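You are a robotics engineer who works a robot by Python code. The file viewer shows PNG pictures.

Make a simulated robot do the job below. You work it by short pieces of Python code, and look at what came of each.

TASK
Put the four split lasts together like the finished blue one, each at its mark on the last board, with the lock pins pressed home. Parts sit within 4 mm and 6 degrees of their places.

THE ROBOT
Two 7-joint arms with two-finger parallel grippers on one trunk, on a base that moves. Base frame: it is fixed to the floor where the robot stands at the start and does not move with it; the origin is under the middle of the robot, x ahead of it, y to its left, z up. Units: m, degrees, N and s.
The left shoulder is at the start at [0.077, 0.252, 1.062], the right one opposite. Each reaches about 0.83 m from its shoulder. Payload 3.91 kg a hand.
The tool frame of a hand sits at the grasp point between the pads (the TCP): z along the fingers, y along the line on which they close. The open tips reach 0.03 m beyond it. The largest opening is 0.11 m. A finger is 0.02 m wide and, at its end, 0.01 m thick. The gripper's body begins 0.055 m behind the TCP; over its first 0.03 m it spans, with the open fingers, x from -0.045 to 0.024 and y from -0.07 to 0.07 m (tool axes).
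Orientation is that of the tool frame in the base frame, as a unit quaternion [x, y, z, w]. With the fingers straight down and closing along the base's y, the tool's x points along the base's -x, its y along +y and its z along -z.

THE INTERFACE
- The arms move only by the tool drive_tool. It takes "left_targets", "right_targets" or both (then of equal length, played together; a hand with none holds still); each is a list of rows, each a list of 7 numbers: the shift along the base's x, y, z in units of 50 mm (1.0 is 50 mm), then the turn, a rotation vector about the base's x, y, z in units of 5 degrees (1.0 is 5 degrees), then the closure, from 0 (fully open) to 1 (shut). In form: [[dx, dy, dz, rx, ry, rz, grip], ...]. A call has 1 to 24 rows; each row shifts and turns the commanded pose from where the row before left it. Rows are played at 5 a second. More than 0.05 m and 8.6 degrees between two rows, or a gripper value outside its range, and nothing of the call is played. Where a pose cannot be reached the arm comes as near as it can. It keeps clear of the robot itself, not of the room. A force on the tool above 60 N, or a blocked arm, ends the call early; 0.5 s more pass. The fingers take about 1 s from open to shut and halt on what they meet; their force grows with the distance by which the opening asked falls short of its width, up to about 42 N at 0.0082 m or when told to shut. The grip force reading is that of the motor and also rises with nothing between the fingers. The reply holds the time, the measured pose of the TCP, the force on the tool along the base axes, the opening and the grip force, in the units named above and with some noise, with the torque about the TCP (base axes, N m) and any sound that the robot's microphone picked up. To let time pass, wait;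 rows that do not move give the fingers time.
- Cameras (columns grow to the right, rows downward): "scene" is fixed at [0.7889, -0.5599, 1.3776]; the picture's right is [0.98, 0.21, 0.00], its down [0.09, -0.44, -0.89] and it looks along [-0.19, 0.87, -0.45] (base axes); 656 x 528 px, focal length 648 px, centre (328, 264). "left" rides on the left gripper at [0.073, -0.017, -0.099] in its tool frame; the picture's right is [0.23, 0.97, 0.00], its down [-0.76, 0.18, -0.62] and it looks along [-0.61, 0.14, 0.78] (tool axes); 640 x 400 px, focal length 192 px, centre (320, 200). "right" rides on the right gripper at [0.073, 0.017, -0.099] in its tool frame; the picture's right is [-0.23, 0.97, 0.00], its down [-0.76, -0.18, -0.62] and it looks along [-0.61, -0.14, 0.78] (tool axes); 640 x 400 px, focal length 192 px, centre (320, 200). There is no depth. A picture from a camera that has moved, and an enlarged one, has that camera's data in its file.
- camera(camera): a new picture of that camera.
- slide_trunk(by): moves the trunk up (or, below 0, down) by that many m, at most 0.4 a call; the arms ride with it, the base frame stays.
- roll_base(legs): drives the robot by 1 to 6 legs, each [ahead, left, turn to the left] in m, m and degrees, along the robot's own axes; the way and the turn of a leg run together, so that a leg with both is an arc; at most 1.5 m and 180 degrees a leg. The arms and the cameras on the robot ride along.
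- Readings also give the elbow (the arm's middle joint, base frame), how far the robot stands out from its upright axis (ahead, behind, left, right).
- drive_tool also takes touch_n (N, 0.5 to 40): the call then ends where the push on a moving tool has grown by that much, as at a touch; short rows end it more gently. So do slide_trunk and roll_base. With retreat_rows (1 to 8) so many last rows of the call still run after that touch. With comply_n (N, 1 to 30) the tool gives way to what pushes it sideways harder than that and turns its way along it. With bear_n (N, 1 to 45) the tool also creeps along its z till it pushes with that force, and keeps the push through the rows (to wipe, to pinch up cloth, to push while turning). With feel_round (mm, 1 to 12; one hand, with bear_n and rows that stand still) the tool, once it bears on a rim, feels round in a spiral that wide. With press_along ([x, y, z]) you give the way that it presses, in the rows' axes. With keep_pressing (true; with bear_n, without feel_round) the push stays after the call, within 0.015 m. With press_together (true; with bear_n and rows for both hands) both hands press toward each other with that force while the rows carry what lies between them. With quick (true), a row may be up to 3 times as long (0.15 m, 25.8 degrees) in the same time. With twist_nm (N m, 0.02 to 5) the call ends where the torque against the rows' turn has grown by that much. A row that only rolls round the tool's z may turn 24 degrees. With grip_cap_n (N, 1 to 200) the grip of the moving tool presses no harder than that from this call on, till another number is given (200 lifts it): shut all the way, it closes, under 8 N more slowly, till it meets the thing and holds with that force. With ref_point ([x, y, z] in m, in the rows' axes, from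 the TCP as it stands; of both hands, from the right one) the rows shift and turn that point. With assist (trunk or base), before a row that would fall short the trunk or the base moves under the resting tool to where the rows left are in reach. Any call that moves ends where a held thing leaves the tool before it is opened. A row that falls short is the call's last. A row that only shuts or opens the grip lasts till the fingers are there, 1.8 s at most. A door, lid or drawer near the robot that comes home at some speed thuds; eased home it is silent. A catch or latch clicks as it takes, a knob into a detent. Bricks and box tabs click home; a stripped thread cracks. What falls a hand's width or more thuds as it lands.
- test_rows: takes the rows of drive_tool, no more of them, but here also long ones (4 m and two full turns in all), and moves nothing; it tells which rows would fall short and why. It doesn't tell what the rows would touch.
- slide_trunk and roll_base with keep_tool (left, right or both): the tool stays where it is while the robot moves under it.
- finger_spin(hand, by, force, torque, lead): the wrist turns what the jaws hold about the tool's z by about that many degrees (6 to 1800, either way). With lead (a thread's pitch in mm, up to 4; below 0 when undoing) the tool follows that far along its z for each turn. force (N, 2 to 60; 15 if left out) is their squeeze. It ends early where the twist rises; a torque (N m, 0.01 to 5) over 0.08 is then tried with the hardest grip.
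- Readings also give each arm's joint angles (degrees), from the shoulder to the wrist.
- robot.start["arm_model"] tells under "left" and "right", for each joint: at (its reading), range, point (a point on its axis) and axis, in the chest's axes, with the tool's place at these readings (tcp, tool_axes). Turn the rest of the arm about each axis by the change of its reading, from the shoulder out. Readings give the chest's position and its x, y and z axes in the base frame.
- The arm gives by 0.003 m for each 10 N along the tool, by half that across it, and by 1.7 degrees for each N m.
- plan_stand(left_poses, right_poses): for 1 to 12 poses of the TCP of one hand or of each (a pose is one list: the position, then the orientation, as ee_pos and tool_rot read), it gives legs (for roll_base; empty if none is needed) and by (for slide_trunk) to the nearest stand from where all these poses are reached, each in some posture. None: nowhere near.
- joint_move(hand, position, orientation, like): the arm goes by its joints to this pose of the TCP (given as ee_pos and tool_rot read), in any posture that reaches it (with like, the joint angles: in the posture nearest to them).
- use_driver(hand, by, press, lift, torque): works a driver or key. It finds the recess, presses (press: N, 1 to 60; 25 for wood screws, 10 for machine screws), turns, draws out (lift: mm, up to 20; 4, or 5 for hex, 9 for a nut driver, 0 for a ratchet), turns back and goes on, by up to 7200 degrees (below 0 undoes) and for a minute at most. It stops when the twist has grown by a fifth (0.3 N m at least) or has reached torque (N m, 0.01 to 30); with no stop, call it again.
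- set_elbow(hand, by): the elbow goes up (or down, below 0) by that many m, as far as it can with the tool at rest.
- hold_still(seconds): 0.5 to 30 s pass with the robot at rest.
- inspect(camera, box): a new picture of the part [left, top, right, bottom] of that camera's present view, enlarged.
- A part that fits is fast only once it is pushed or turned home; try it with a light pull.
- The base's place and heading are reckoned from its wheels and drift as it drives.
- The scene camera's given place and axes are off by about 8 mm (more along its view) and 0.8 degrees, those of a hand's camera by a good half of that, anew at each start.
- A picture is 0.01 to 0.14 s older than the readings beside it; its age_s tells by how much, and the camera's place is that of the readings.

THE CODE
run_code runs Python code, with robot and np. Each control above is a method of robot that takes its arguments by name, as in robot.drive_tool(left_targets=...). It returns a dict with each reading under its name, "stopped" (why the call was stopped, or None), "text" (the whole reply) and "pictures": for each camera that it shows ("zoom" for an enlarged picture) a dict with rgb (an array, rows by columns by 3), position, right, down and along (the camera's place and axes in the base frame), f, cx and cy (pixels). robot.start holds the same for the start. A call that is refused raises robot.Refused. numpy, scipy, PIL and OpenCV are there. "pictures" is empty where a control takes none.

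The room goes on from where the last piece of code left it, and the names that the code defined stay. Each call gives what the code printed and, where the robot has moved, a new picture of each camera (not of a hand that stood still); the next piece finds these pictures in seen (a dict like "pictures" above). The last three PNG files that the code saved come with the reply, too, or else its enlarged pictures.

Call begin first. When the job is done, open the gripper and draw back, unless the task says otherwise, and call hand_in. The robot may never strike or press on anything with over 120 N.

Request:
begin()

```text
The code runs in /workdir/runs/start0.
time_s: 0.0
left_ee_pos: [0.2925, 0.4193, 1.1777]
left_tool_rot: [0.0, 1.0, 0.0, 0.002]
left_contact_force: [0.7, -0.5, 0.3]
left_torque: [0.02, 0.05, 0.0]
left_gripper_width: 0.1102
left_gripper_force: 0.0
left_joint angles: [55.8, 124.4, 11.7, 111.6, 135.9, -108.3, 25.7]
left_elbow: [0.0283, 0.521, 1.249]
right_ee_pos: [0.3646, 0.0289, 1.119]
right_tool_rot: [0.0, 1.0, 0.0, 0.0]
right_contact_force: [-0.7, 0.0, 0.1]
right_torque: [-0.06, -0.03, 0.02]
right_gripper_width: 0.1103
right_gripper_force: 0.1
right_joint angles: [138.5, 3.4, -62.4, 96.5, 111.3, -115.2, 101.9]
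right_elbow: [0.3926, -0.2442, 1.171]
trunk travel left (down, up): [-0.325, 0.189]
robot x, y, heading: [-0.002, 0.0006, -0.0]
stands out: [0.46, 0.311, 0.602, 0.321]
chest position: [0.0606, -0.0001, 1.0713]
chest axes: [[0.8457, 0.0, -0.5337], [0.0, 1.0, 0.0], [0.5337, 0.0, 0.8457]]
at 0 s; pictures: scene, right, left
```

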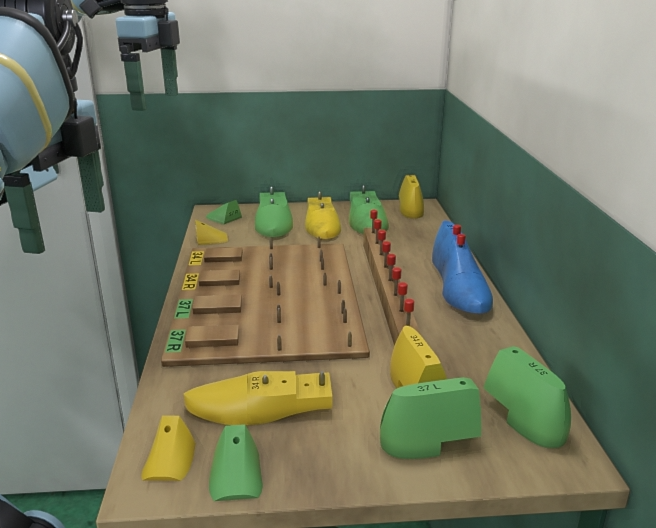

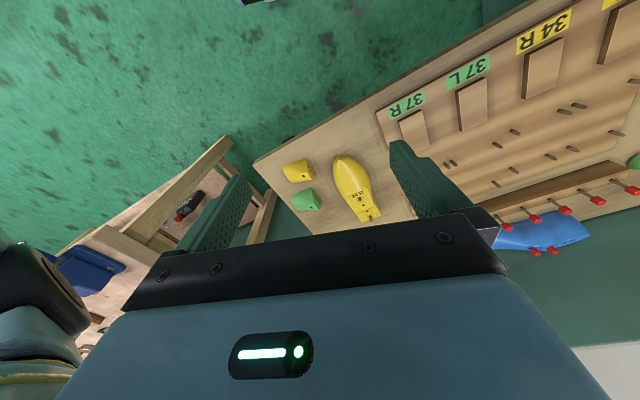

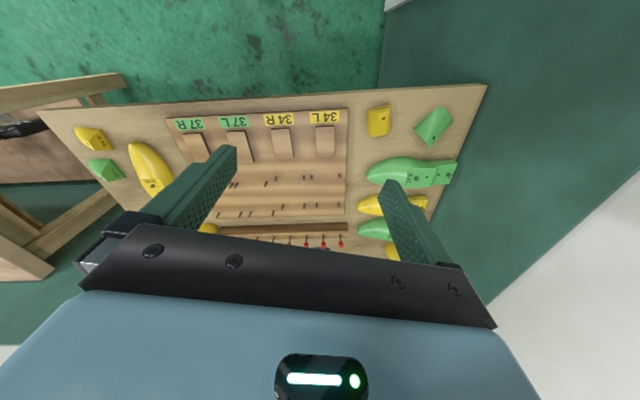

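```python
from PIL import Image
print(robot.start.keys())
for k,v in robot.start['pictures'].items():
    print(k,{a:(b if a!='rgb' else b.shape) for a,b in v.items()})
r=robot.inspect(camera='scene',box=[400,160,530,330]); 
r=robot.inspect(camera='scene',box=[150,170,400,380]); 
r=robot.inspect(camera='scene',box=[130,330,390,520]); 
```

```text
dict_keys(['stopped', 'text', 'time_s', 'left_ee_pos', 'left_tool_rot', 'left_contact_force', 'left_torque', 'left_gripper_width', 'left_gripper_force', 'left_joint angles', 'left_elbow', 'right_ee_pos', 'right_tool_rot', 'right_contact_force', 'right_torque', 'right_gripper_width', 'right_gripper_force', 'right_joint angles', 'right_elbow', 'trunk travel left (down, up)', 'robot x, y, heading', 'stands out', 'chest position', 'chest axes', 'pictures', 'arm_model'])
scene {'position': array([ 0.7889, -0.5599,  1.3776]), 'right': array([0.9777, 0.2098, 0.    ]), 'down': array([ 0.0942, -0.4391, -0.8935]), 'along': array([-0.1874,  0.8736, -0.4491]), 'f': 647.5, 'cx': 328.0, 'cy': 264.0, 'age_s': 0.061, 'rgb': (528, 656, 3)}
right {'position': array([0.2927, 0.0452, 1.2177]), 'right': array([ 2.281e-01,  9.737e-01, -5.000e-04]), 'down': array([ 0.7617, -0.1781,  0.6231]), 'along': array([ 0.6065, -0.1424, -0.7822]), 'f': 192.0, 'cx': 320.0, 'cy': 200.0, 'age_s': 0.048, 'rgb': (400, 640, 3)}
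left {'position': array([0.2172, 0.4017, 1.2764]), 'right': array([-2.278e-01,  9.737e-01, -5.000e-04]), 'down': array([0.7595, 0.1781, 0.6258]), 'along': array([ 0.6094,  0.1421, -0.78  ]), 'f': 192.0, 'cx': 320.0, 'cy': 200.0, 'age_s': 0.025, 'rgb': (400, 640, 3)}
at 0 s; pictures: 002_zoom.png, 003_zoom.png, 004_zoom.png
```

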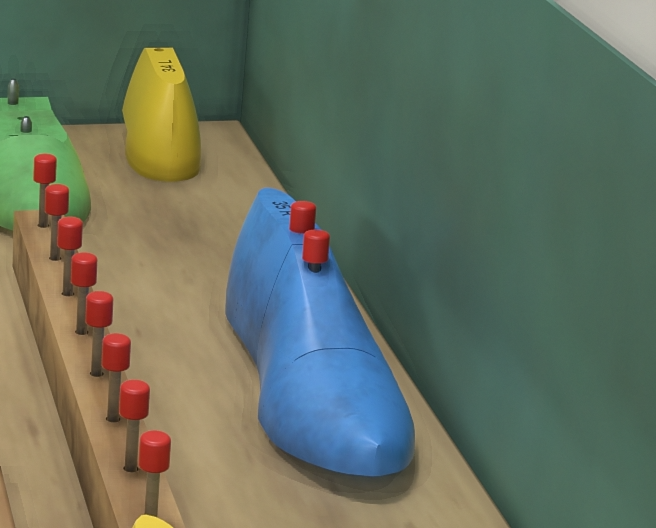

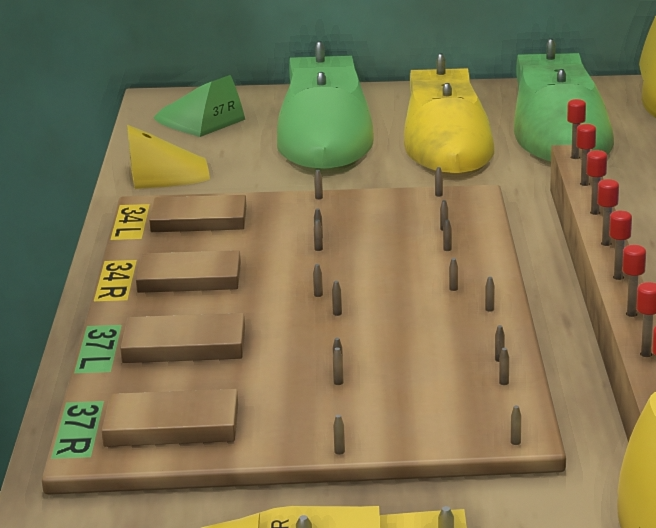

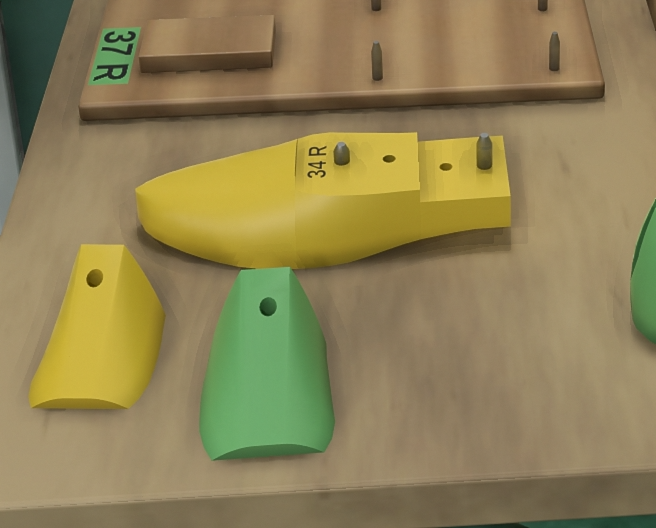

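```python
r=robot.inspect(camera='scene',box=[370,310,590,480]); 
r=robot.inspect(camera='scene',box=[185,165,315,255]); 
r=robot.inspect(camera='scene',box=[300,165,430,255]); 
print(robot.start['text'])
print(robot.start['arm_model'])
```

```text
time_s: 0.0
left_ee_pos: [0.2925, 0.4193, 1.1777]
left_tool_rot: [0.0, 1.0, 0.0, 0.002]
left_contact_force: [0.7, -0.5, 0.3]
left_torque: [0.02, 0.05, 0.0]
left_gripper_width: 0.1102
left_gripper_force: 0.0
left_joint angles: [55.8, 124.4, 11.7, 111.6, 135.9, -108.3, 25.7]
left_elbow: [0.0283, 0.521, 1.249]
right_ee_pos: [0.3646, 0.0289, 1.119]
right_tool_rot: [0.0, 1.0, 0.0, 0.0]
right_contact_force: [-0.7, 0.0, 0.1]
right_torque: [-0.06, -0.03, 0.02]
right_gripper_width: 0.1103
right_gripper_force: 0.1
right_joint angles: [138.5, 3.4, -62.4, 96.5, 111.3, -115.2, 101.9]
right_elbow: [0.3926, -0.2442, 1.171]
trunk travel left (down, up): [-0.325, 0.189]
robot x, y, heading: [-0.002, 0.0006, -0.0]
stands out: [0.46, 0.311, 0.602, 0.321]
chest position: [0.0606, -0.0001, 1.0713]
chest axes: [[0.8457, 0.0, -0.5337], [0.0, 1.0, 0.0], [0.5337, 0.0, 0.8457]]
{'left': {'at': [55.84, 124.42, 11.69, 111.63, 135.93, -108.34, 25.7], 'range': [[-66.0, 170.0], [-23.0, 147.0], [-147.0, 147.0], [2.0, 144.0], [-164.0, 164.0], [-115.0, 115.0], [-172.0, 172.0]], 'point': [[0.02, 0.182, 0.0], [0.02, 0.252, 0.0], [-0.0267, 0.3344, 0.0317], [-0.1233, 0.5231, 0.1328], [-0.0773, 0.5045, 0.2227], [0.0387, 0.4187, 0.3739], [0.0681, 0.4187, 0.3274]], 'axis': [[0.0, -1.0, 0.0], [0.5615, 0.0, 0.8275], [0.4678, -0.8249, -0.3174], [0.7822, 0.5536, -0.2859], [-0.555, 0.4105, -0.7235], [-0.365, -0.9017, -0.2316], [-0.535, -0.0005, 0.8449]], 'slides': [False, False, False, False, False, False, False], 'tcp': [0.1403, 0.4188, 0.2134], 'tool_axes': [[-0.8449,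 -0.0016, -0.535], [-0.0016, 1.0, -0.0004], [0.535, 0.0005, -0.8449]]}, 'right': {'at': [138.51, 3.41, -62.4, 96.46, 111.33, -115.16, 101.88], 'range': [[-66.0, 170.0], [-23.0, 147.0], [-147.0, 147.0], [2.0, 144.0], [-164.0, 164.0], [-115.0, 115.0], [-172.0, 172.0]], 'point': [[0.02, -0.182, 0.0], [0.02, -0.252, 0.0], [0.086, -0.2579, 0.0747], [0.2307, -0.2452, 0.2592], [0.2116, -0.157, 0.3083], [0.1312, 0.0281, 0.3626], [0.1606, 0.0281, 0.3161]], 'axis': [[0.0, -1.0, 0.0], [0.7491, 0.0, -0.6625], [0.6613, -0.0594, 0.7477], [-0.6821, -0.4625, 0.5665], [-0.3846, 0.8857, 0.26], [0.8275, 0.206, 0.5224], [0.5338, 0.0, -0.8456]], 'slides': [False, False, False, False, False, False, False], 'tcp': [0.2326, 0.0281, 0.2019], 'tool_axes': [[-0.8456, -0.0002, -0.5338], [-0.0001, 1.0, -0.0001], [0.5338, 0.0, -0.8456]]}}
at 0 s; pictures: 005_zoom.png, 006_zoom.png, 007_zoom.png
```

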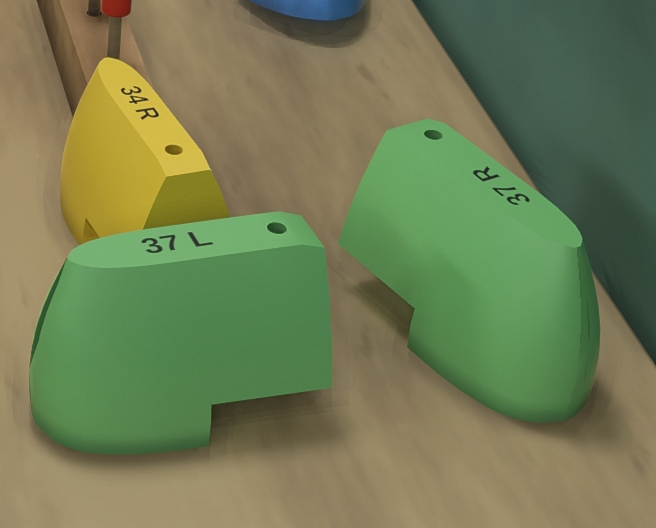

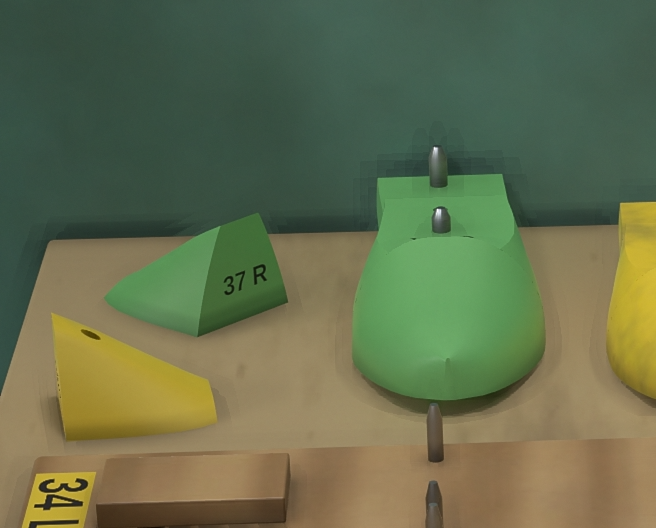

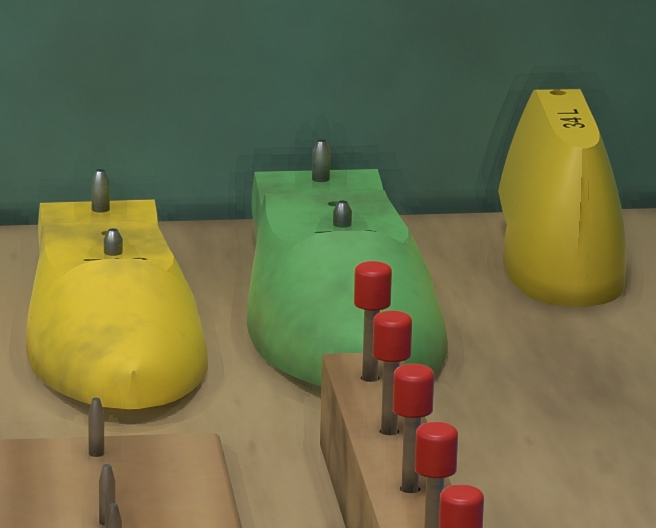

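```python
import numpy as np, cv2, time, pickle
from scipy.spatial.transform import Rotation as Rot
from PIL import Image, ImageDraw
np.set_printoptions(precision=4,suppress=True,linewidth=150)
def ray(p,u,v):
    d=np.array(p['along'])+np.array(p['right'])*(u-p['cx'])/p['f']+np.array(p['down'])*(v-p['cy'])/p['f']
    return np.array(p['position'],float),d/np.linalg.norm(d)
def onz(p,u,v,z):
    o,d=ray(p,u,v); return o+d*(z-o[2])/d[2]
def proj(p,X):
    X=np.atleast_2d(X)-np.array(p['position'])
    z=X@np.array(p['along'])
    return np.stack([p['cx']+p['f']*(X@np.array(p['right']))/z,p['cy']+p['f']*(X@np.array(p['down']))/z],-1)
def tri(obs):
    A=np.zeros((3,3));b=np.zeros(3);rs=[]
    for p,u,v in obs:
        o,d=ray(p,u,v);M=np.eye(3)-np.outer(d,d);A+=M;b+=M@o;rs.append((o,M))
    X=np.linalg.solve(A,b)
    return X,np.array([np.linalg.norm(M@(X-o)) for o,M in rs])
P0=robot.start['pictures'];S=P0['scene'];L=P0['left'];R_=P0['right']
print('board c1',tri([(S,162,361),(L,165,118),(R_,375,112)]))
print('board c2',tri([(S,190,247),(L,348,108)]))
print('table c1',tri([(S,96,522),(L,37,110),(R_,253,162)]))
print('table c2',tri([(S,195,205),(L,487,85)]))
```

```text
board c1 (array([0.4051, 0.1167, 0.8557]), array([0.0036, 0.0036, 0.0038]))
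board c2 (array([0.2988, 0.4786, 0.8526]), array([0.0019, 0.0019]))
table c1 (array([ 0.4527, -0.1448,  0.843 ]), array([0.0035, 0.006 , 0.0055]))
table c2 (array([0.1984, 0.7411, 0.8295]), array([0.0025, 0.0025]))
at 0 s; pictures: none, as the robot has not moved
```

```python
for n,(u,v,z) in dict(t_near_far=(629,489,.84),t_far_far=(437,199,.84),t1=(96,522,.84),t2=(195,205,.84),b1=(162,361,.853),b2=(369,352,.853),b3=(343,244,.853),b4=(190,247,.853),
   fore34R=(270,400,.86),wY=(168,460,.85),wG=(236,475,.85),h37L=(430,388,.92),h37R=(530,365,.92),h34R=(420,345,.915),h34L=(410,180,.915),f1=(272,215,.87),f2=(321,218,.87),f3=(365,212,.87),w37R=(226,213,.85),wY2=(208,235,.85),pin1=(409,303,.93),pin8=(374,213,.93),blue=(460,270,.88)).items():
    print(n,onz(S,u,v,z))
```

```text
t_near_far [1.0011 0.0194 0.84  ]
t_far_far [0.7406 0.8656 0.84  ]
t1 [ 0.4549 -0.1436  0.84  ]
t2 [0.2087 0.7129 0.84  ]
b1 [0.4074 0.1187 0.853 ]
b2 [0.6853 0.2007 0.853 ]
b3 [0.5802 0.5503 0.853 ]
b4 [0.2981 0.4759 0.853 ]
fore34R [0.5815 0.06   0.86  ]
wY [ 0.4953 -0.0548  0.85  ]
wG [ 0.5782 -0.0605  0.85  ]
h37L [0.7776 0.047  0.92  ]
h37R [0.8918 0.1171 0.92  ]
h34R [0.7586 0.1399 0.915 ]
h34L [0.6837 0.769  0.915 ]
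f1 [0.4175 0.6226 0.87  ]
f2 [0.5195 0.6281 0.87  ]
f3 [0.6018 0.6788 0.87  ]
w37R [0.3029 0.6593 0.85  ]
wY2 [0.3081 0.542  0.85  ]
pin1 [0.736  0.2174 0.93  ]
pin8 [0.6407 0.5311 0.93  ]
blue [0.8028 0.4326 0.88  ]
at 0 s; pictures: none, as the robot has not moved
```

```python
ST={'r':robot.start}
GRIP={'left':0.0,'right':0.0}
def upd(r):
    if 'left_ee_pos' in r: ST['r']=r
    return r
def pose(h,r=None):
    r=r or ST['r']; return np.array(r[h+'_ee_pos'],float),Rot.from_quat(r[h+'_tool_rot'])
def brief(h,r=None):
    r=r or ST['r']; p,R=pose(h,r)
    print(h,'p',p,'z',R.as_matrix()[:,2],'x',R.as_matrix()[:,0],'F',r[h+'_contact_force'],'w',r[h+'_gripper_width'],'gf',r[h+'_gripper_force'],'elb',r[h+'_elbow'],'stop',r['stopped'])
r=robot.inspect(camera='left',box=[150,80,500,270]); print(r.keys()); print(r['text']); print({a:(b if a!='rgb' else b.shape) for a,b in r['pictures']['zoom'].items()})
r=robot.inspect(camera='right',box=[370,0,640,270])
r=robot.inspect(camera='scene',box=[0,300,300,528])
```

```text
dict_keys(['stopped', 'text', '1.83 times; it has an f, cx and cy of its own', 'pictures'])
1.83 times; it has an f, cx and cy of its own
{'position': array([0.2172, 0.4017, 1.2764]), 'right': array([-0.2278,  0.9737, -0.0005]), 'down': array([0.7595, 0.1781, 0.6258]), 'along': array([ 0.6094,  0.1421, -0.78  ]), 'f': 351.1, 'cx': 310.9, 'cy': 245.7, 'age_s': 0.025, 'rgb': (400, 640, 3)}
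at 0 s; pictures: 008_zoom.png, 009_zoom.png, 010_zoom.png
```

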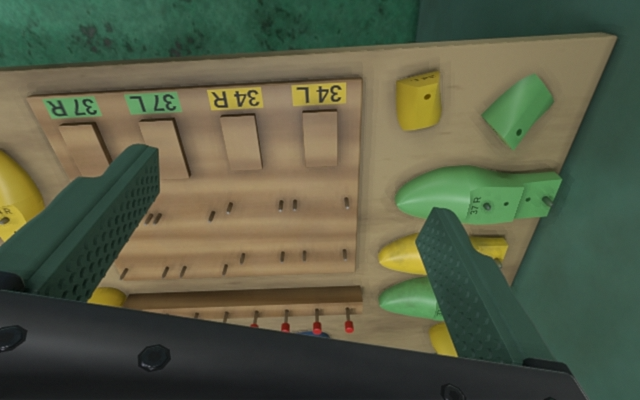

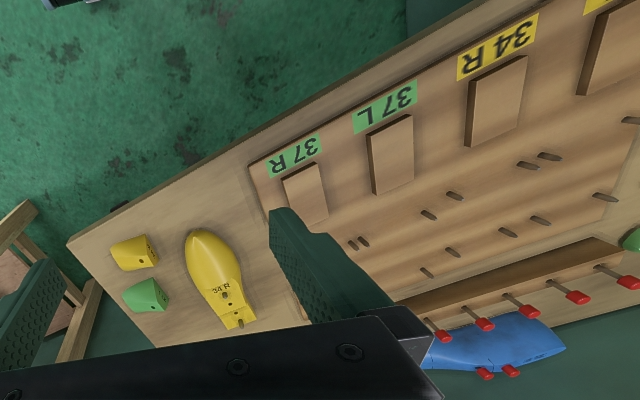

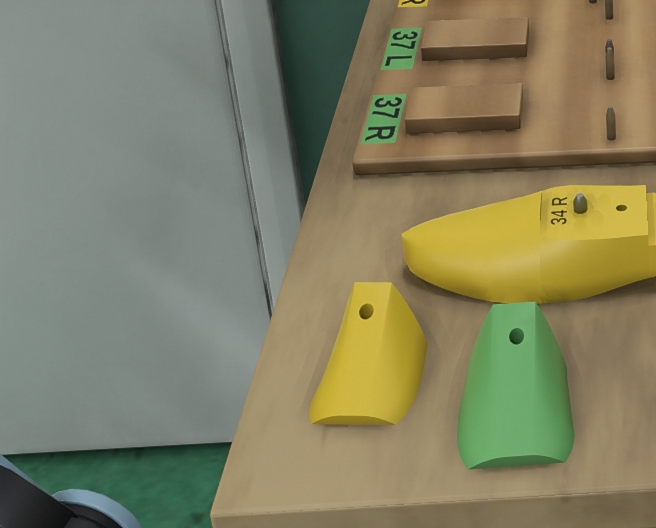

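```python
R0=Rot.from_quat([0,1,0,0])
def Rt(yaw,pitch=0,roll=0):
    # pitch>0: fingers point back toward camera side (camera looks more straight down)
    return Rot.from_euler('z',yaw,degrees=True)*Rot.from_euler('y',pitch,degrees=True)*Rot.from_euler('x',roll,degrees=True)*R0
def mkrows(dp,dR,g,step=0.04,ang=7.5,nmin=1):
    rv=np.degrees(dR.as_rotvec())
    n=max(nmin,int(np.ceil(np.linalg.norm(dp)/step)),int(np.ceil(np.linalg.norm(rv)/ang)))
    return [list(map(float,list(np.array(dp)/n/0.05)+list(rv/n/5)+[g]))]*n
def drive(h,rows,**kw):
    r=None
    for i in range(0,len(rows),24):
        r=upd(robot.drive_tool(**{h+'_targets':rows[i:i+24]},**kw))
        GRIP[h]=rows[i:i+24][-1][6]
        if r['stopped']: print('STOPPED',r['stopped']); break
    return r
def rows_to(h,p=None,R=None,g=None,step=0.04,ang=7.5,nmin=1):
    p0,Rc=pose(h); p=p0 if p is None else np.array(p,float); R=Rc if R is None else R
    return mkrows(p-p0,R*Rc.inv(),GRIP[h] if g is None else g,step,ang,nmin)
def goto(h,p=None,R=None,g=None,step=0.04,ang=7.5,nmin=1,**kw):
    return drive(h,rows_to(h,p,R,g,step,ang,nmin),**kw)
def test(h,p=None,R=None):
    rows=rows_to(h,p,R,step=0.05,ang=8.5)
    if len(rows)>24: rows=rows_to(h,p,R,step=0.1,ang=20)
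    r=robot.test_rows(**{h+'_targets':rows}); return r['text']
print(Rt(0,40).as_matrix())
print(test('right',[0.30,-0.15,1.1],Rt(16,35)))
```

```text
[[-0.766   0.     -0.6428]
 [ 0.      1.      0.    ]
 [ 0.6428  0.     -0.766 ]]
right hand would fall short: row 3, 4, 5 (row 3: the arm would meet the robot's body; short by 0.011 m and 2.0 degrees; another posture of the arm reaches the last pose; with assist the robot looks for a place from which the rows are in reach)
at 0 s; pictures: scene
```

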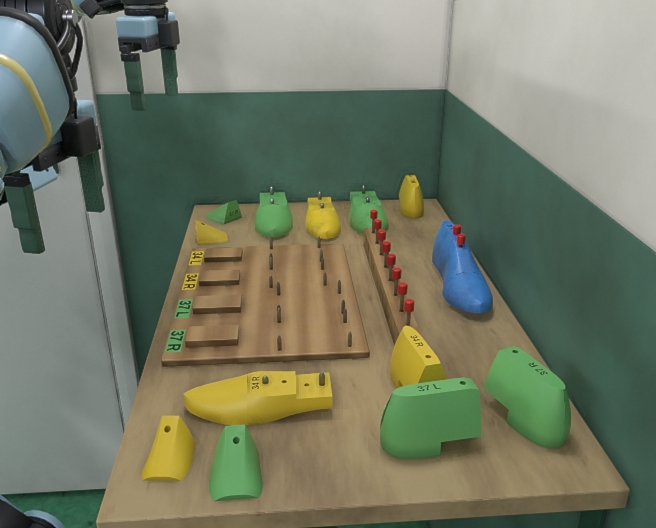

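```python
for p,R in [([0.38,-0.1,1.1],Rt(16,25)),([0.40,-0.2,1.05],Rt(16,30)),([0.40,0.0,1.08],Rt(16,25)),([0.45,0.05,1.05],Rt(16,20))]:
    print(p,test('right',p,R))
```

```text
[0.38, -0.1, 1.1] every row is in reach
[0.4, -0.2, 1.05] every row is in reach
[0.4, 0.0, 1.08] every row is in reach
[0.45, 0.05, 1.05] every row is in reach
at 0 s; pictures: scene
```

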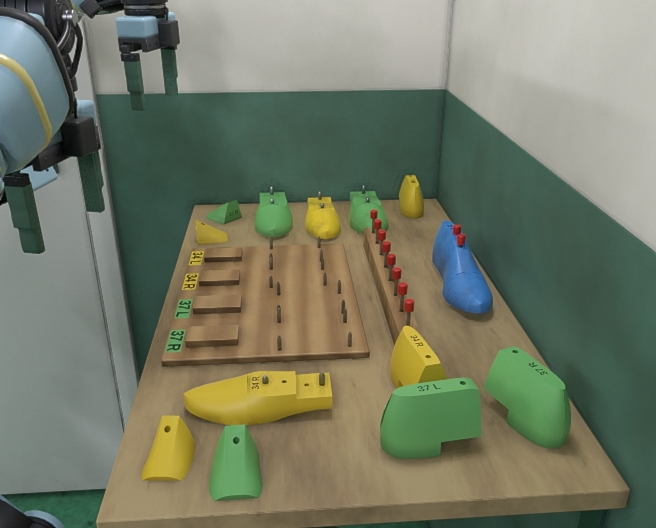

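```python
r=goto('right',[0.36,-0.2,1.05],Rt(16,30)); brief('right'); print(r['text'])
```

```text
right p [ 0.3604 -0.1998  1.0494] z [-0.4832 -0.1394 -0.8644] x [-0.8294 -0.2432  0.5029] F [-0.5, 0.1, 0.2] w 0.1103 gf 0.0 elb [0.3306, -0.4527, 1.1592] stop None
time_s: 1.9
left_ee_pos: [0.2926, 0.4198, 1.1774]
left_tool_rot: [0.0, 1.0, 0.0, 0.002]
left_contact_force: [0.3, 0.3, -0.5]
left_torque: [-0.03, -0.01, -0.05]
left_gripper_width: 0.1102
left_gripper_force: 0.0
left_joint angles: [55.8, 124.3, 11.6, 111.8, 135.8, -108.2, 25.8]
left_elbow: [0.0265, 0.5236, 1.2516]
right_ee_pos: [0.3604, -0.1998, 1.0494]
right_tool_rot: [-0.137, 0.956, -0.036, -0.258]
right_contact_force: [-0.5, 0.1, 0.2]
right_torque: [0.01, 0.0, -0.02]
right_gripper_width: 0.1103
right_gripper_force: 0.0
right_joint angles: [143.4, 41.8, -89.3, 111.2, 137.0, -114.0, 62.2]
right_elbow: [0.3306, -0.4527, 1.1592]
right joints allow a turn about the tool's z of: [120.0, -230.0]
trunk travel left (down, up): [-0.325, 0.189]
robot x, y, heading: [-0.002, 0.0007, -0.0]
stands out: [0.507, 0.311, 0.603, 0.514]
chest position: [0.0605, -0.0007, 1.0728]
chest axes: [[0.8464, -0.0002, -0.5326], [0.0, 1.0, -0.0004], [0.5326, 0.0003, 0.8464]]
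at 2 s; pictures: scene, right
```

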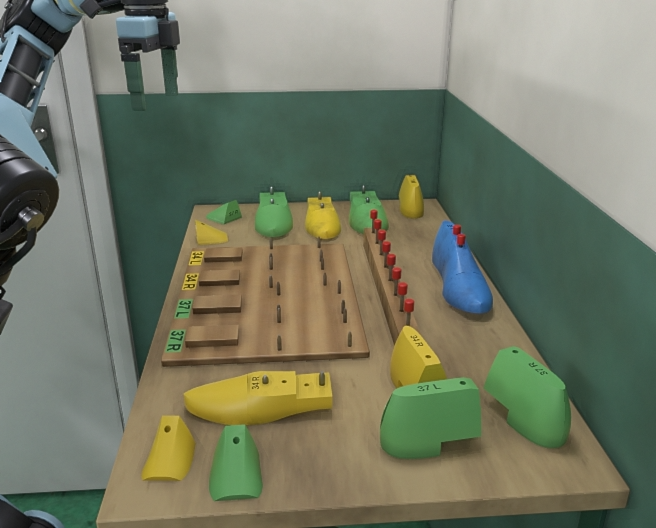

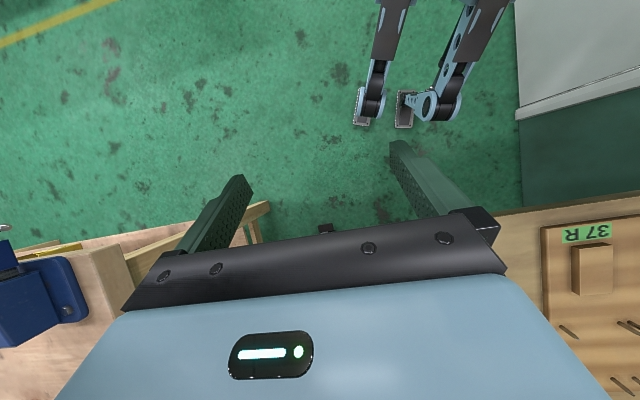

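```python
print(test('right',[0.30,-0.32,1.0],Rt(106,-10)))
```

```text
every row is in reach
at 2 s; pictures: scene
```

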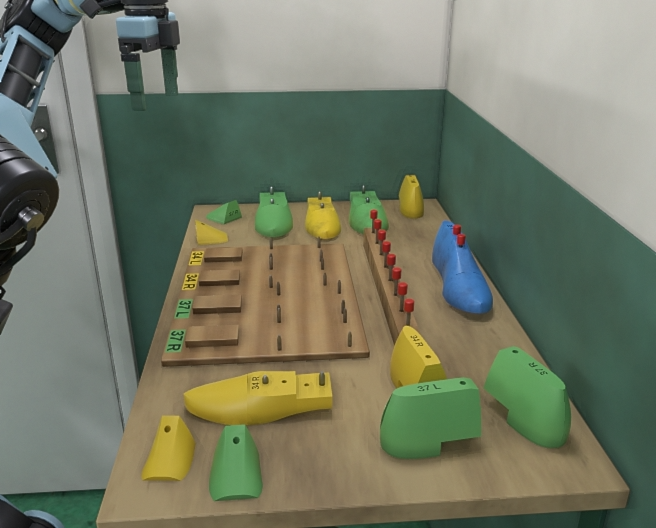

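```python
r=goto('right',[0.30,-0.30,1.02],Rt(106,-25)); brief('right')
```

```text
right p [ 0.2999 -0.3018  1.0209] z [-0.1189  0.4122 -0.9033] x [ 0.2473 -0.8688 -0.429 ] F [-0.1, -0.3, 0.6] w 0.1103 gf 0.0 elb [0.1197, -0.5829, 1.0803] stop None
at 5 s; pictures: scene, right
```

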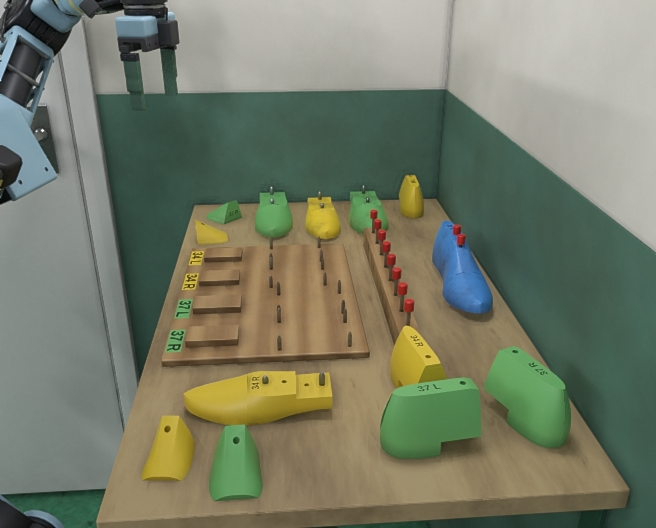

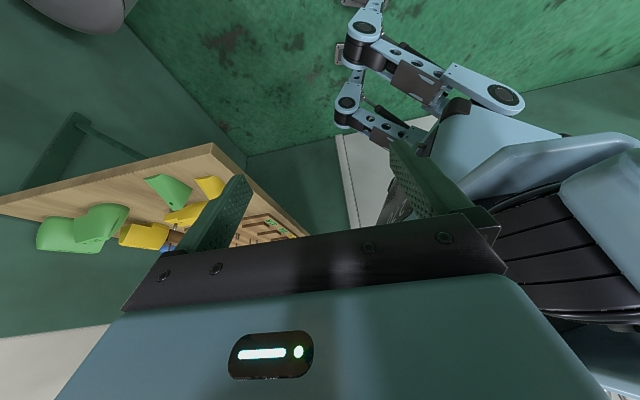

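```python
p=seen['right']
def ony(p,u,v,y):
    o,d=ray(p,u,v); return o+d*(y-o[1])/d[1]
for n,(u,v,y) in dict(knee=(348,27,-0.13),knee2=(335,103,0.1),pelv=(432,150,-0.1),chest=(470,200,-0.1),hip=(505,95,-0.2)).items(): print(n,ony(p,u,v,y))
print('floor-wall',onz(p,247,156,0),onz(p,335,136,0),onz(p,125,22,0))
print('floor-wall scene',onz(S,5,494,0),onz(S,100,489,0))
print('floor-wall left',onz(L,385,12,0),onz(L,378,85,0))
for by in [0]:
    q=Rt(16).as_quat().tolist()
    print(robot.plan_stand(right_poses=[[0.89,0.117,0.92]+q,[0.495,-0.055,0.86]+q,[0.43,0.45,0.88]+q,[0.64,0.53,0.93]+q])['text'])
    print(robot.plan_stand(left_poses=[[0.68,0.77,0.92]+q,[0.3,0.66,0.86]+q,[0.53,0.2,0.88]+q,[0.736,0.217,0.93]+q])['text'])
```

```text
knee [ 0.1318 -0.13    0.3404]
knee2 [0.1461 0.1    0.3845]
pelv [ 0.0143 -0.1     0.8138]
chest [-0.0161 -0.1     0.9406]
hip [-0.0903 -0.2     0.7695]
floor-wall [0.7148 0.8618 0.    ] [0.0131 0.6627 0.    ] [0.9797 0.0141 0.    ]
floor-wall scene [-0.3644  0.5418  0.    ] [-0.116   0.6138  0.    ]
floor-wall left [0.0235 0.6742 0.    ] [0.3119 0.7659 0.    ]
legs: [[0.225, 0.375, 0.0], [0.0, 0.0, 30.0]]
by: 0.1
legs: [[0.225, 0.15, 0.0]]
by: 0.0
at 5 s; pictures: scene
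```

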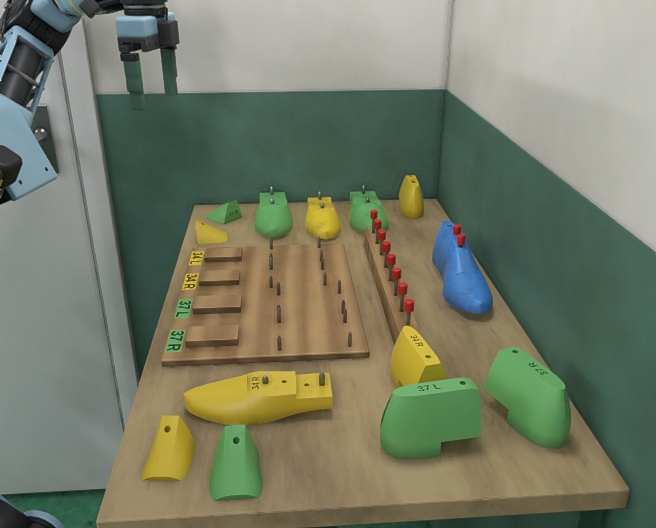

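```python
from scipy.optimize import least_squares
AM=robot.start['arm_model']
def chest(r=None):
    r=r or ST['r']; return np.array(r['chest position']),np.array(r['chest axes']).T
def fk(h,q,ch=None):
    m=AM[h]; c,C=ch or chest()
    Rm=np.eye(3);t=np.zeros(3);pts=[]
    for i in range(7):
        a=np.array(m['axis'][i]);a=a/np.linalg.norm(a);p=np.array(m['point'][i])
        pts.append(c+C@(Rm@p+t))
        Ri=Rot.from_rotvec(a*np.radians(q[i]-m['at'][i])).as_matrix()
        t=t+Rm@(p-Ri@p);Rm=Rm@Ri
    return c+C@(Rm@np.array(m['tcp'])+t),C@Rm@np.array(m['tool_axes']).T,np.array(pts)
for h in ['left','right']:
    p,R,pts=fk(h,ST['r'][h+'_joint angles']); print(p,pose(h)[0],pts[3],ST['r'][h+'_elbow']); print(R-pose(h)[1].as_matrix())
T_O=np.array([0.4549,-0.1436,0]);T_a=16.0
def toT(X):
    return Rot.from_euler('z',-T_a,degrees=True).apply(np.array(X,float)-T_O)
def frT(X):
    return Rot.from_euler('z',T_a,degrees=True).apply(np.array(X,float))+T_O
r=upd(robot.slide_trunk(by=0.12)); print(r['text'])
print(toT(r['left_elbow']))
```

```text
[0.2923 0.4184 1.1788] [0.2926 0.4193 1.1777] [0.0264 0.5229 1.2516] [0.0287, 0.5228, 1.2503]
[[-0.0001 -0.0008 -0.0025]
 [-0.0008  0.      0.001 ]
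 [ 0.0025  0.001  -0.0001]]
[ 0.3    -0.3017  1.0212] [ 0.2999 -0.3018  1.0209] [ 0.1204 -0.5831  1.0791] [0.1197, -0.5829, 1.0803]
[[ 0.0006  0.0003 -0.0019]
 [ 0.0002 -0.0013 -0.0005]
 [ 0.      0.0015 -0.    ]]
time_s: 7.1
left_ee_pos: [0.2941, 0.4182, 1.2973]
left_tool_rot: [-0.002, 1.0, 0.0, -0.001]
left_contact_force: [-0.2, 0.2, 0.1]
left_torque: [0.01, 0.02, 0.0]
left_gripper_width: 0.1102
left_gripper_force: 0.0
left_joint angles: [37.5, 123.8, 16.0, 108.9, 133.9, -106.8, 25.7]
left_elbow: [0.026, 0.5249, 1.3775]
right_ee_pos: [0.2999, -0.3009, 1.1384]
right_tool_rot: [0.778, -0.589, -0.174, -0.13]
right_contact_force: [0.4, 0.8, 0.3]
right_torque: [-0.05, -0.01, 0.02]
right_gripper_width: 0.1103
right_gripper_force: 0.0
right_joint angles: [82.4, 78.8, -31.8, 129.9, 126.2, -100.1, -47.4]
right_elbow: [0.1345, -0.5784, 1.1712]
trunk travel left (down, up): [-0.445, 0.069]
robot x, y, heading: [-0.002, 0.0006, -0.0]
stands out: [0.378, 0.28, 0.603, 0.65]
chest position: [0.031, -0.0008, 1.194]
chest axes: [[0.9311, 0.0, -0.3646], [0.0, 1.0, -0.0001], [0.3646, 0.0001, 0.9311]]
[-0.228   0.7608  1.3775]
at 7 s; pictures: scene, right, left
```

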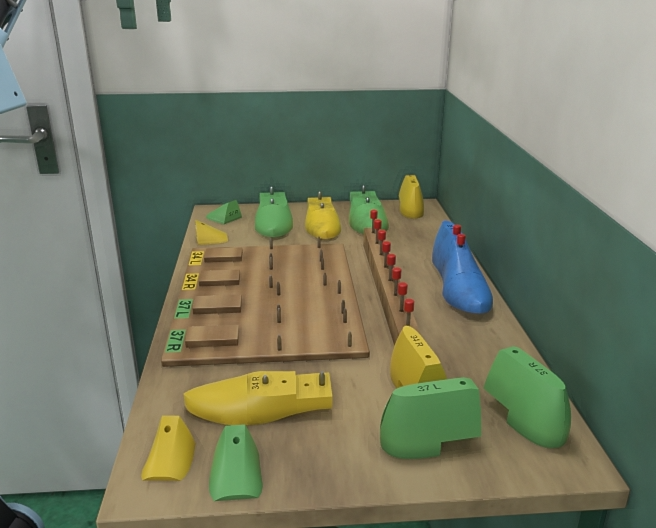

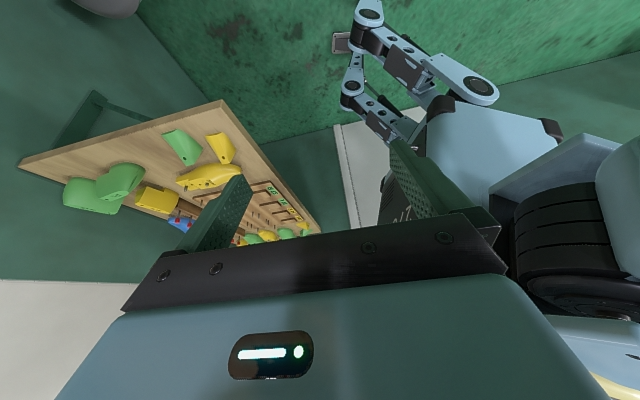

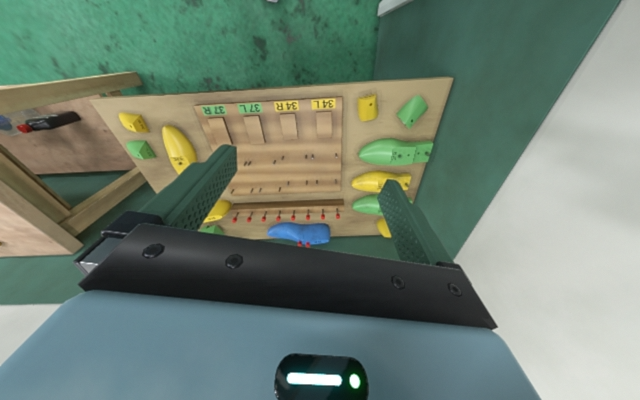

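```python
print('handle',tri([(seen['scene'],40,135)]*1+[(seen['scene'],41,135)])[0] if 0 else '')
o,d=ray(S,40,135); oT=toT(o); dT=toT(o+d)-oT; print('handle',oT+dT*(0.9-oT[1])/dT[1])
print(test('left',[0.40,0.25,1.12],Rt(10)))
print(test('right',[0.42,-0.12,1.08],Rt(16)))
r=goto('right',[0.42,-0.12,1.08],Rt(16)); brief('right')
p0=pose('left')[0]
for a in [0.33,0.66,1]:
    r=goto('left',p0+(np.array([0.40,0.25,1.12])-p0)*a,Rt(10*a)); brief('left'); print(toT(r['left_elbow']),r['left_joint angles'])
    if toT(r['left_elbow'])[1]>0.79: break
```

```text
handle 
handle [-0.313   0.9     1.0042]
every row is in reach
every row is in reach
right p [ 0.4194 -0.1206  1.0832] z [ 0.002   0.0003 -1.    ] x [-0.9619 -0.2735 -0.002 ] F [0.1, 0.2, -0.4] w 0.1103 gf 0.1 elb [0.3435, -0.41, 1.206] stop None
left p [0.328  0.3628 1.2387] z [-0.004  -0.0001 -1.    ] x [-0.9987 -0.05    0.004 ] F [0.3, 0.0, -0.1] w 0.1102 gf 0.0 elb [0.0568, 0.5096, 1.3977] stop None
[-0.2026  0.7376  1.3977] [27.3, 127.9, 18.9, 116.8, 134.7, -92.0, 35.2]
left p [0.3633 0.3058 1.1807] z [-0.0019 -0.0021 -1.    ] x [-0.9928 -0.1198  0.0021] F [0.1, -0.5, -0.1] w 0.1102 gf 0.1 elb [0.1155, 0.4864, 1.4127] stop None
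[-0.1526  0.6991  1.4127] [11.8, 133.1, 25.8, 121.0, 132.6, -78.0, 47.0]
left p [0.3994 0.2521 1.1206] z [ 0.0078  0.0027 -1.    ] x [-0.9845 -0.1753 -0.0081] F [0.0, 0.3, 1.2] w 0.1102 gf 0.1 elb [0.197, 0.4698, 1.3919] stop None
[-0.0788  0.6607  1.3919] [-9.0, 136.0, 39.4, 120.6, 123.6, -71.0, 62.4]
at 13 s; pictures: scene, right, left
```

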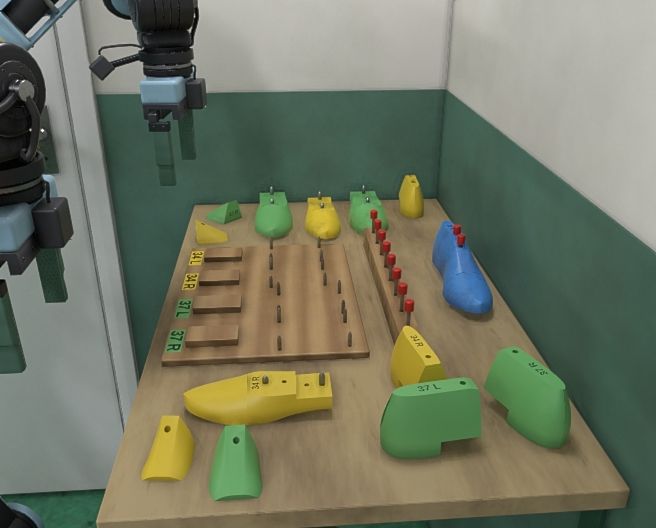

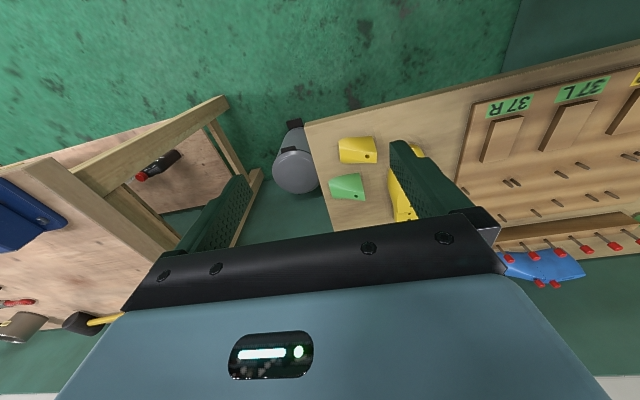

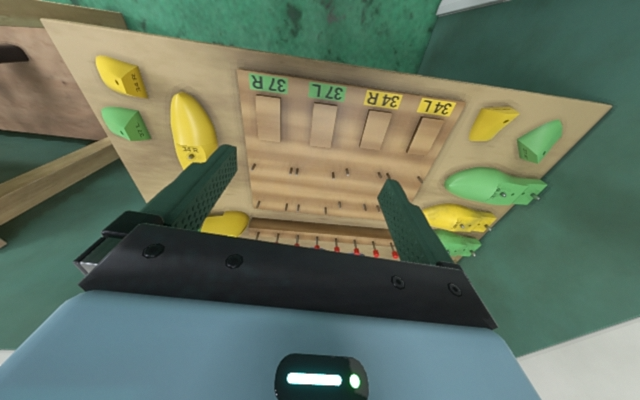

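```python
r=upd(robot.roll_base(legs=[[0,0,16],[0.205,0.03,0]])); print(r['text'])
print(toT(list(r['robot x, y, heading'][:2])+[0]),toT(r['left_elbow']))
```

```text
time_s: 16.4
left_ee_pos: [0.5, 0.4377, 1.1209]
left_tool_rot: [-0.226, 0.974, 0.001, 0.002]
left_contact_force: [0.1, -0.1, -0.2]
left_torque: [0.02, 0.0, -0.03]
left_gripper_width: 0.1102
left_gripper_force: 0.1
left_joint angles: [-9.0, 136.0, 39.4, 120.3, 123.8, -71.2, 62.1]
left_elbow: [0.2425, 0.5891, 1.395]
right_ee_pos: [0.6226, 0.085, 1.0822]
right_tool_rot: [-0.278, 0.961, 0.002, 0.002]
right_contact_force: [0.0, 0.5, 0.7]
right_torque: [-0.02, 0.02, -0.01]
right_gripper_width: 0.1103
right_gripper_force: 0.1
right_joint angles: [114.1, 33.8, -78.0, 113.6, 97.5, -101.3, 64.7]
right_elbow: [0.6269, -0.2194, 1.2088]
trunk travel left (down, up): [-0.446, 0.069]
robot x, y, heading: [0.1831, 0.0854, 15.8]
stands out: [0.467, 0.28, 0.548, 0.48]
chest position: [0.2152, 0.0921, 1.1947]
chest axes: [[0.8949, 0.2586, -0.3636], [-0.2776, 0.9607, 0.0], [0.3493, 0.101, 0.9316]]
[-0.1981  0.295   0.    ] [-0.0022  0.7629  1.395 ]
at 16 s; pictures: scene, right, left
```

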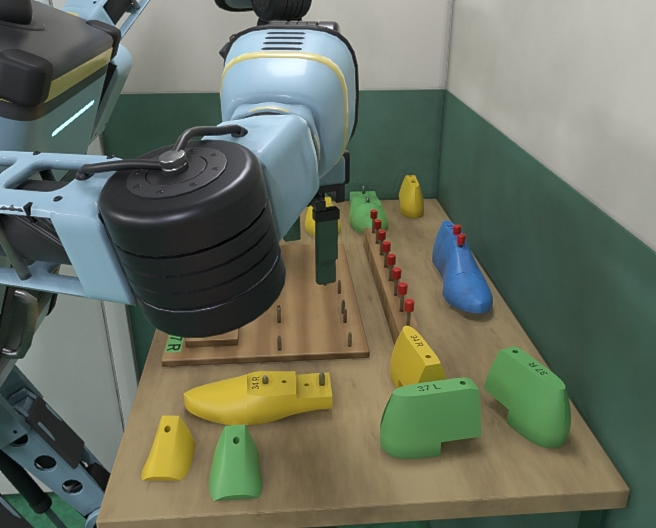

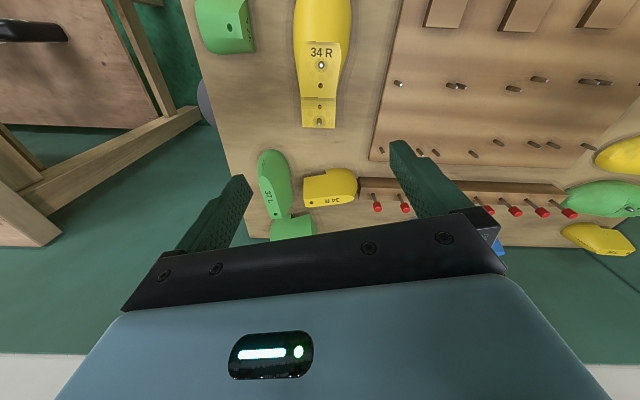

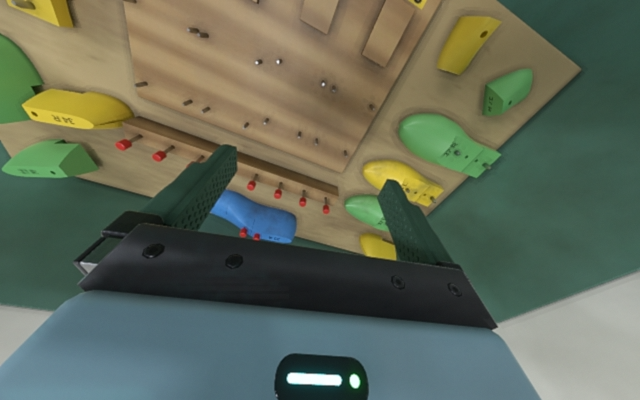

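```python
def hires(cam,z=3,rows=None,box=None):
    # mosaic of enlarged tiles -> one pinhole picture
    W,H=(656,528) if cam=='scene' else (640,400)
    if box is None: box=[0,0,W,H if cam=='scene' else 267]
    tw,th=W/z,H/z
    nx=int(np.ceil((box[2]-box[0])/tw-1e-6)); ny=int(np.ceil((box[3]-box[1])/th-0.02))
    tiles=[]
    for j in range(ny):
        for i in range(nx):
            x0=min(box[0]+i*tw,W-tw);y0=min(box[1]+j*th,H-th)
            t=robot.inspect(camera=cam,box=[x0,y0,x0+tw,y0+th])['pictures']['zoom']; tiles.append(t)
    return tiles
t0=time.time(); tl=hires('right',2,box=[0,0,640,400]); print(time.time()-t0)
for t in tl: print(t['f'],t['cx'],t['cy'],t['position'],t['along'],t['rgb'].shape)
Image.fromarray(tl[1]['rgb']).save('a.png')
```

```text
2.8166074752807617
384.0 640.0 400.0 [0.5507 0.0591 1.1811] [ 0.5911  0.2073 -0.7795] (400, 640, 3)
384.0 0.0 400.0 [0.5507 0.0591 1.1811] [ 0.5911  0.2073 -0.7795] (400, 640, 3)
384.0 640.0 0.0 [0.5507 0.0591 1.1811] [ 0.5911  0.2073 -0.7795] (400, 640, 3)
384.0 0.0 0.0 [0.5507 0.0591 1.1811] [ 0.5911  0.2073 -0.7795] (400, 640, 3)
at 16 s; pictures: a.png
```

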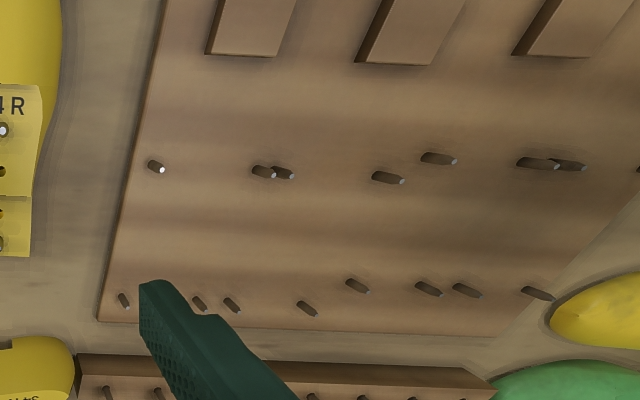

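```python
MOUNT={'left':dict(p=np.array([0.073,-0.017,-0.099])),'right':dict(p=np.array([0.073,0.017,-0.099]))}
def mosaic(cam,z=2,box=None):
    W,H=(656,528) if cam=='scene' else (640,400)
    if box is None: box=[0,0,W,H]
    tw,th=W//z,H//z
    box=[int(round(b)) for b in box]
    nx=max(1,int(np.ceil((box[2]-box[0])/tw))); ny=max(1,int(np.ceil((box[3]-box[1])/th)))
    X0=int(np.clip((box[0]+box[2]-nx*tw)//2,0,W-nx*tw)); Y0=int(np.clip((box[1]+box[3]-ny*th)//2,0,H-ny*th))
    img=np.zeros((ny*H,nx*W,3),np.uint8); ts=[]
    for j in range(ny):
        for i in range(nx):
            t=robot.inspect(camera=cam,box=[X0+i*tw,Y0+j*th,X0+(i+1)*tw,Y0+(j+1)*th])['pictures']['zoom']
            img[j*H:(j+1)*H,i*W:(i+1)*W]=t['rgb']; ts.append(t)
    p={k:ts[0][k] for k in ['f','cx','cy']}
    for k in ['position','right','down','along']: p[k]=np.mean([t[k] for t in ts],0)
    p['rgb']=img;p['cam']=cam
    if cam!='scene': p['tool']=pose(cam); p['w']=ST['r'][cam+'_gripper_width']
    p['odo']=ST['r']['robot x, y, heading']
    return p
def warp(p,z,ub,vb,res=0.0005):
    # overhead picture in table frame; up = +U, left = +V
    us=np.arange(ub[1],ub[0],-res)-res/2; vs=np.arange(vb[1],vb[0],-res)-res/2
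    UU,VV=np.meshgrid(us,vs,indexing='ij')
    X=frT(np.stack([UU.ravel(),VV.ravel(),np.full(UU.size,z)],1))
    q=proj(p,X)-0.5
    bad=((X-p['position'])@p['along'])<0.01; q[bad]=-100
    return cv2.remap(p['rgb'],q[:,0].reshape(UU.shape).astype('f'),q[:,1].reshape(UU.shape).astype('f'),cv2.INTER_LINEAR)
def save(a,n='a.png'): Image.fromarray(a).save(n)
def settle(t=0.5): return upd(robot.hold_still(seconds=t))
print(test('left',frT([0.12,0.66,1.12]),Rt(10)))
r=goto('left',frT([0.16,0.62,1.12]),Rt(10)); brief('left'); print(toT(r['left_elbow']),r['left_joint angles'])
views=[([0.20,0.33,1.03],Rt(16,15)),([0.22,0.36,0.98],Rt(50,20)),([0.15,0.3,1.0],Rt(75,0)),([0.22,0.40,1.0],Rt(-10,20))]
for p,R in views: print(test('right',frT(p),R))
```

```text
every row is in reach
left p [0.4368 0.4955 1.1197] z [ 0.0065 -0.0055 -1.    ] x [-0.9859 -0.1675 -0.0055] F [0.0, -0.1, -0.6] w 0.1102 gf 0.0 elb [0.1626, 0.6372, 1.3377] stop None
[-0.0658  0.8311  1.3377] [0.7, 118.1, 33.2, 127.4, 116.9, -81.4, 42.1]
every row is in reach
every row is in reach
every row is in reach
every row is in reach
at 17 s; pictures: scene, left
```

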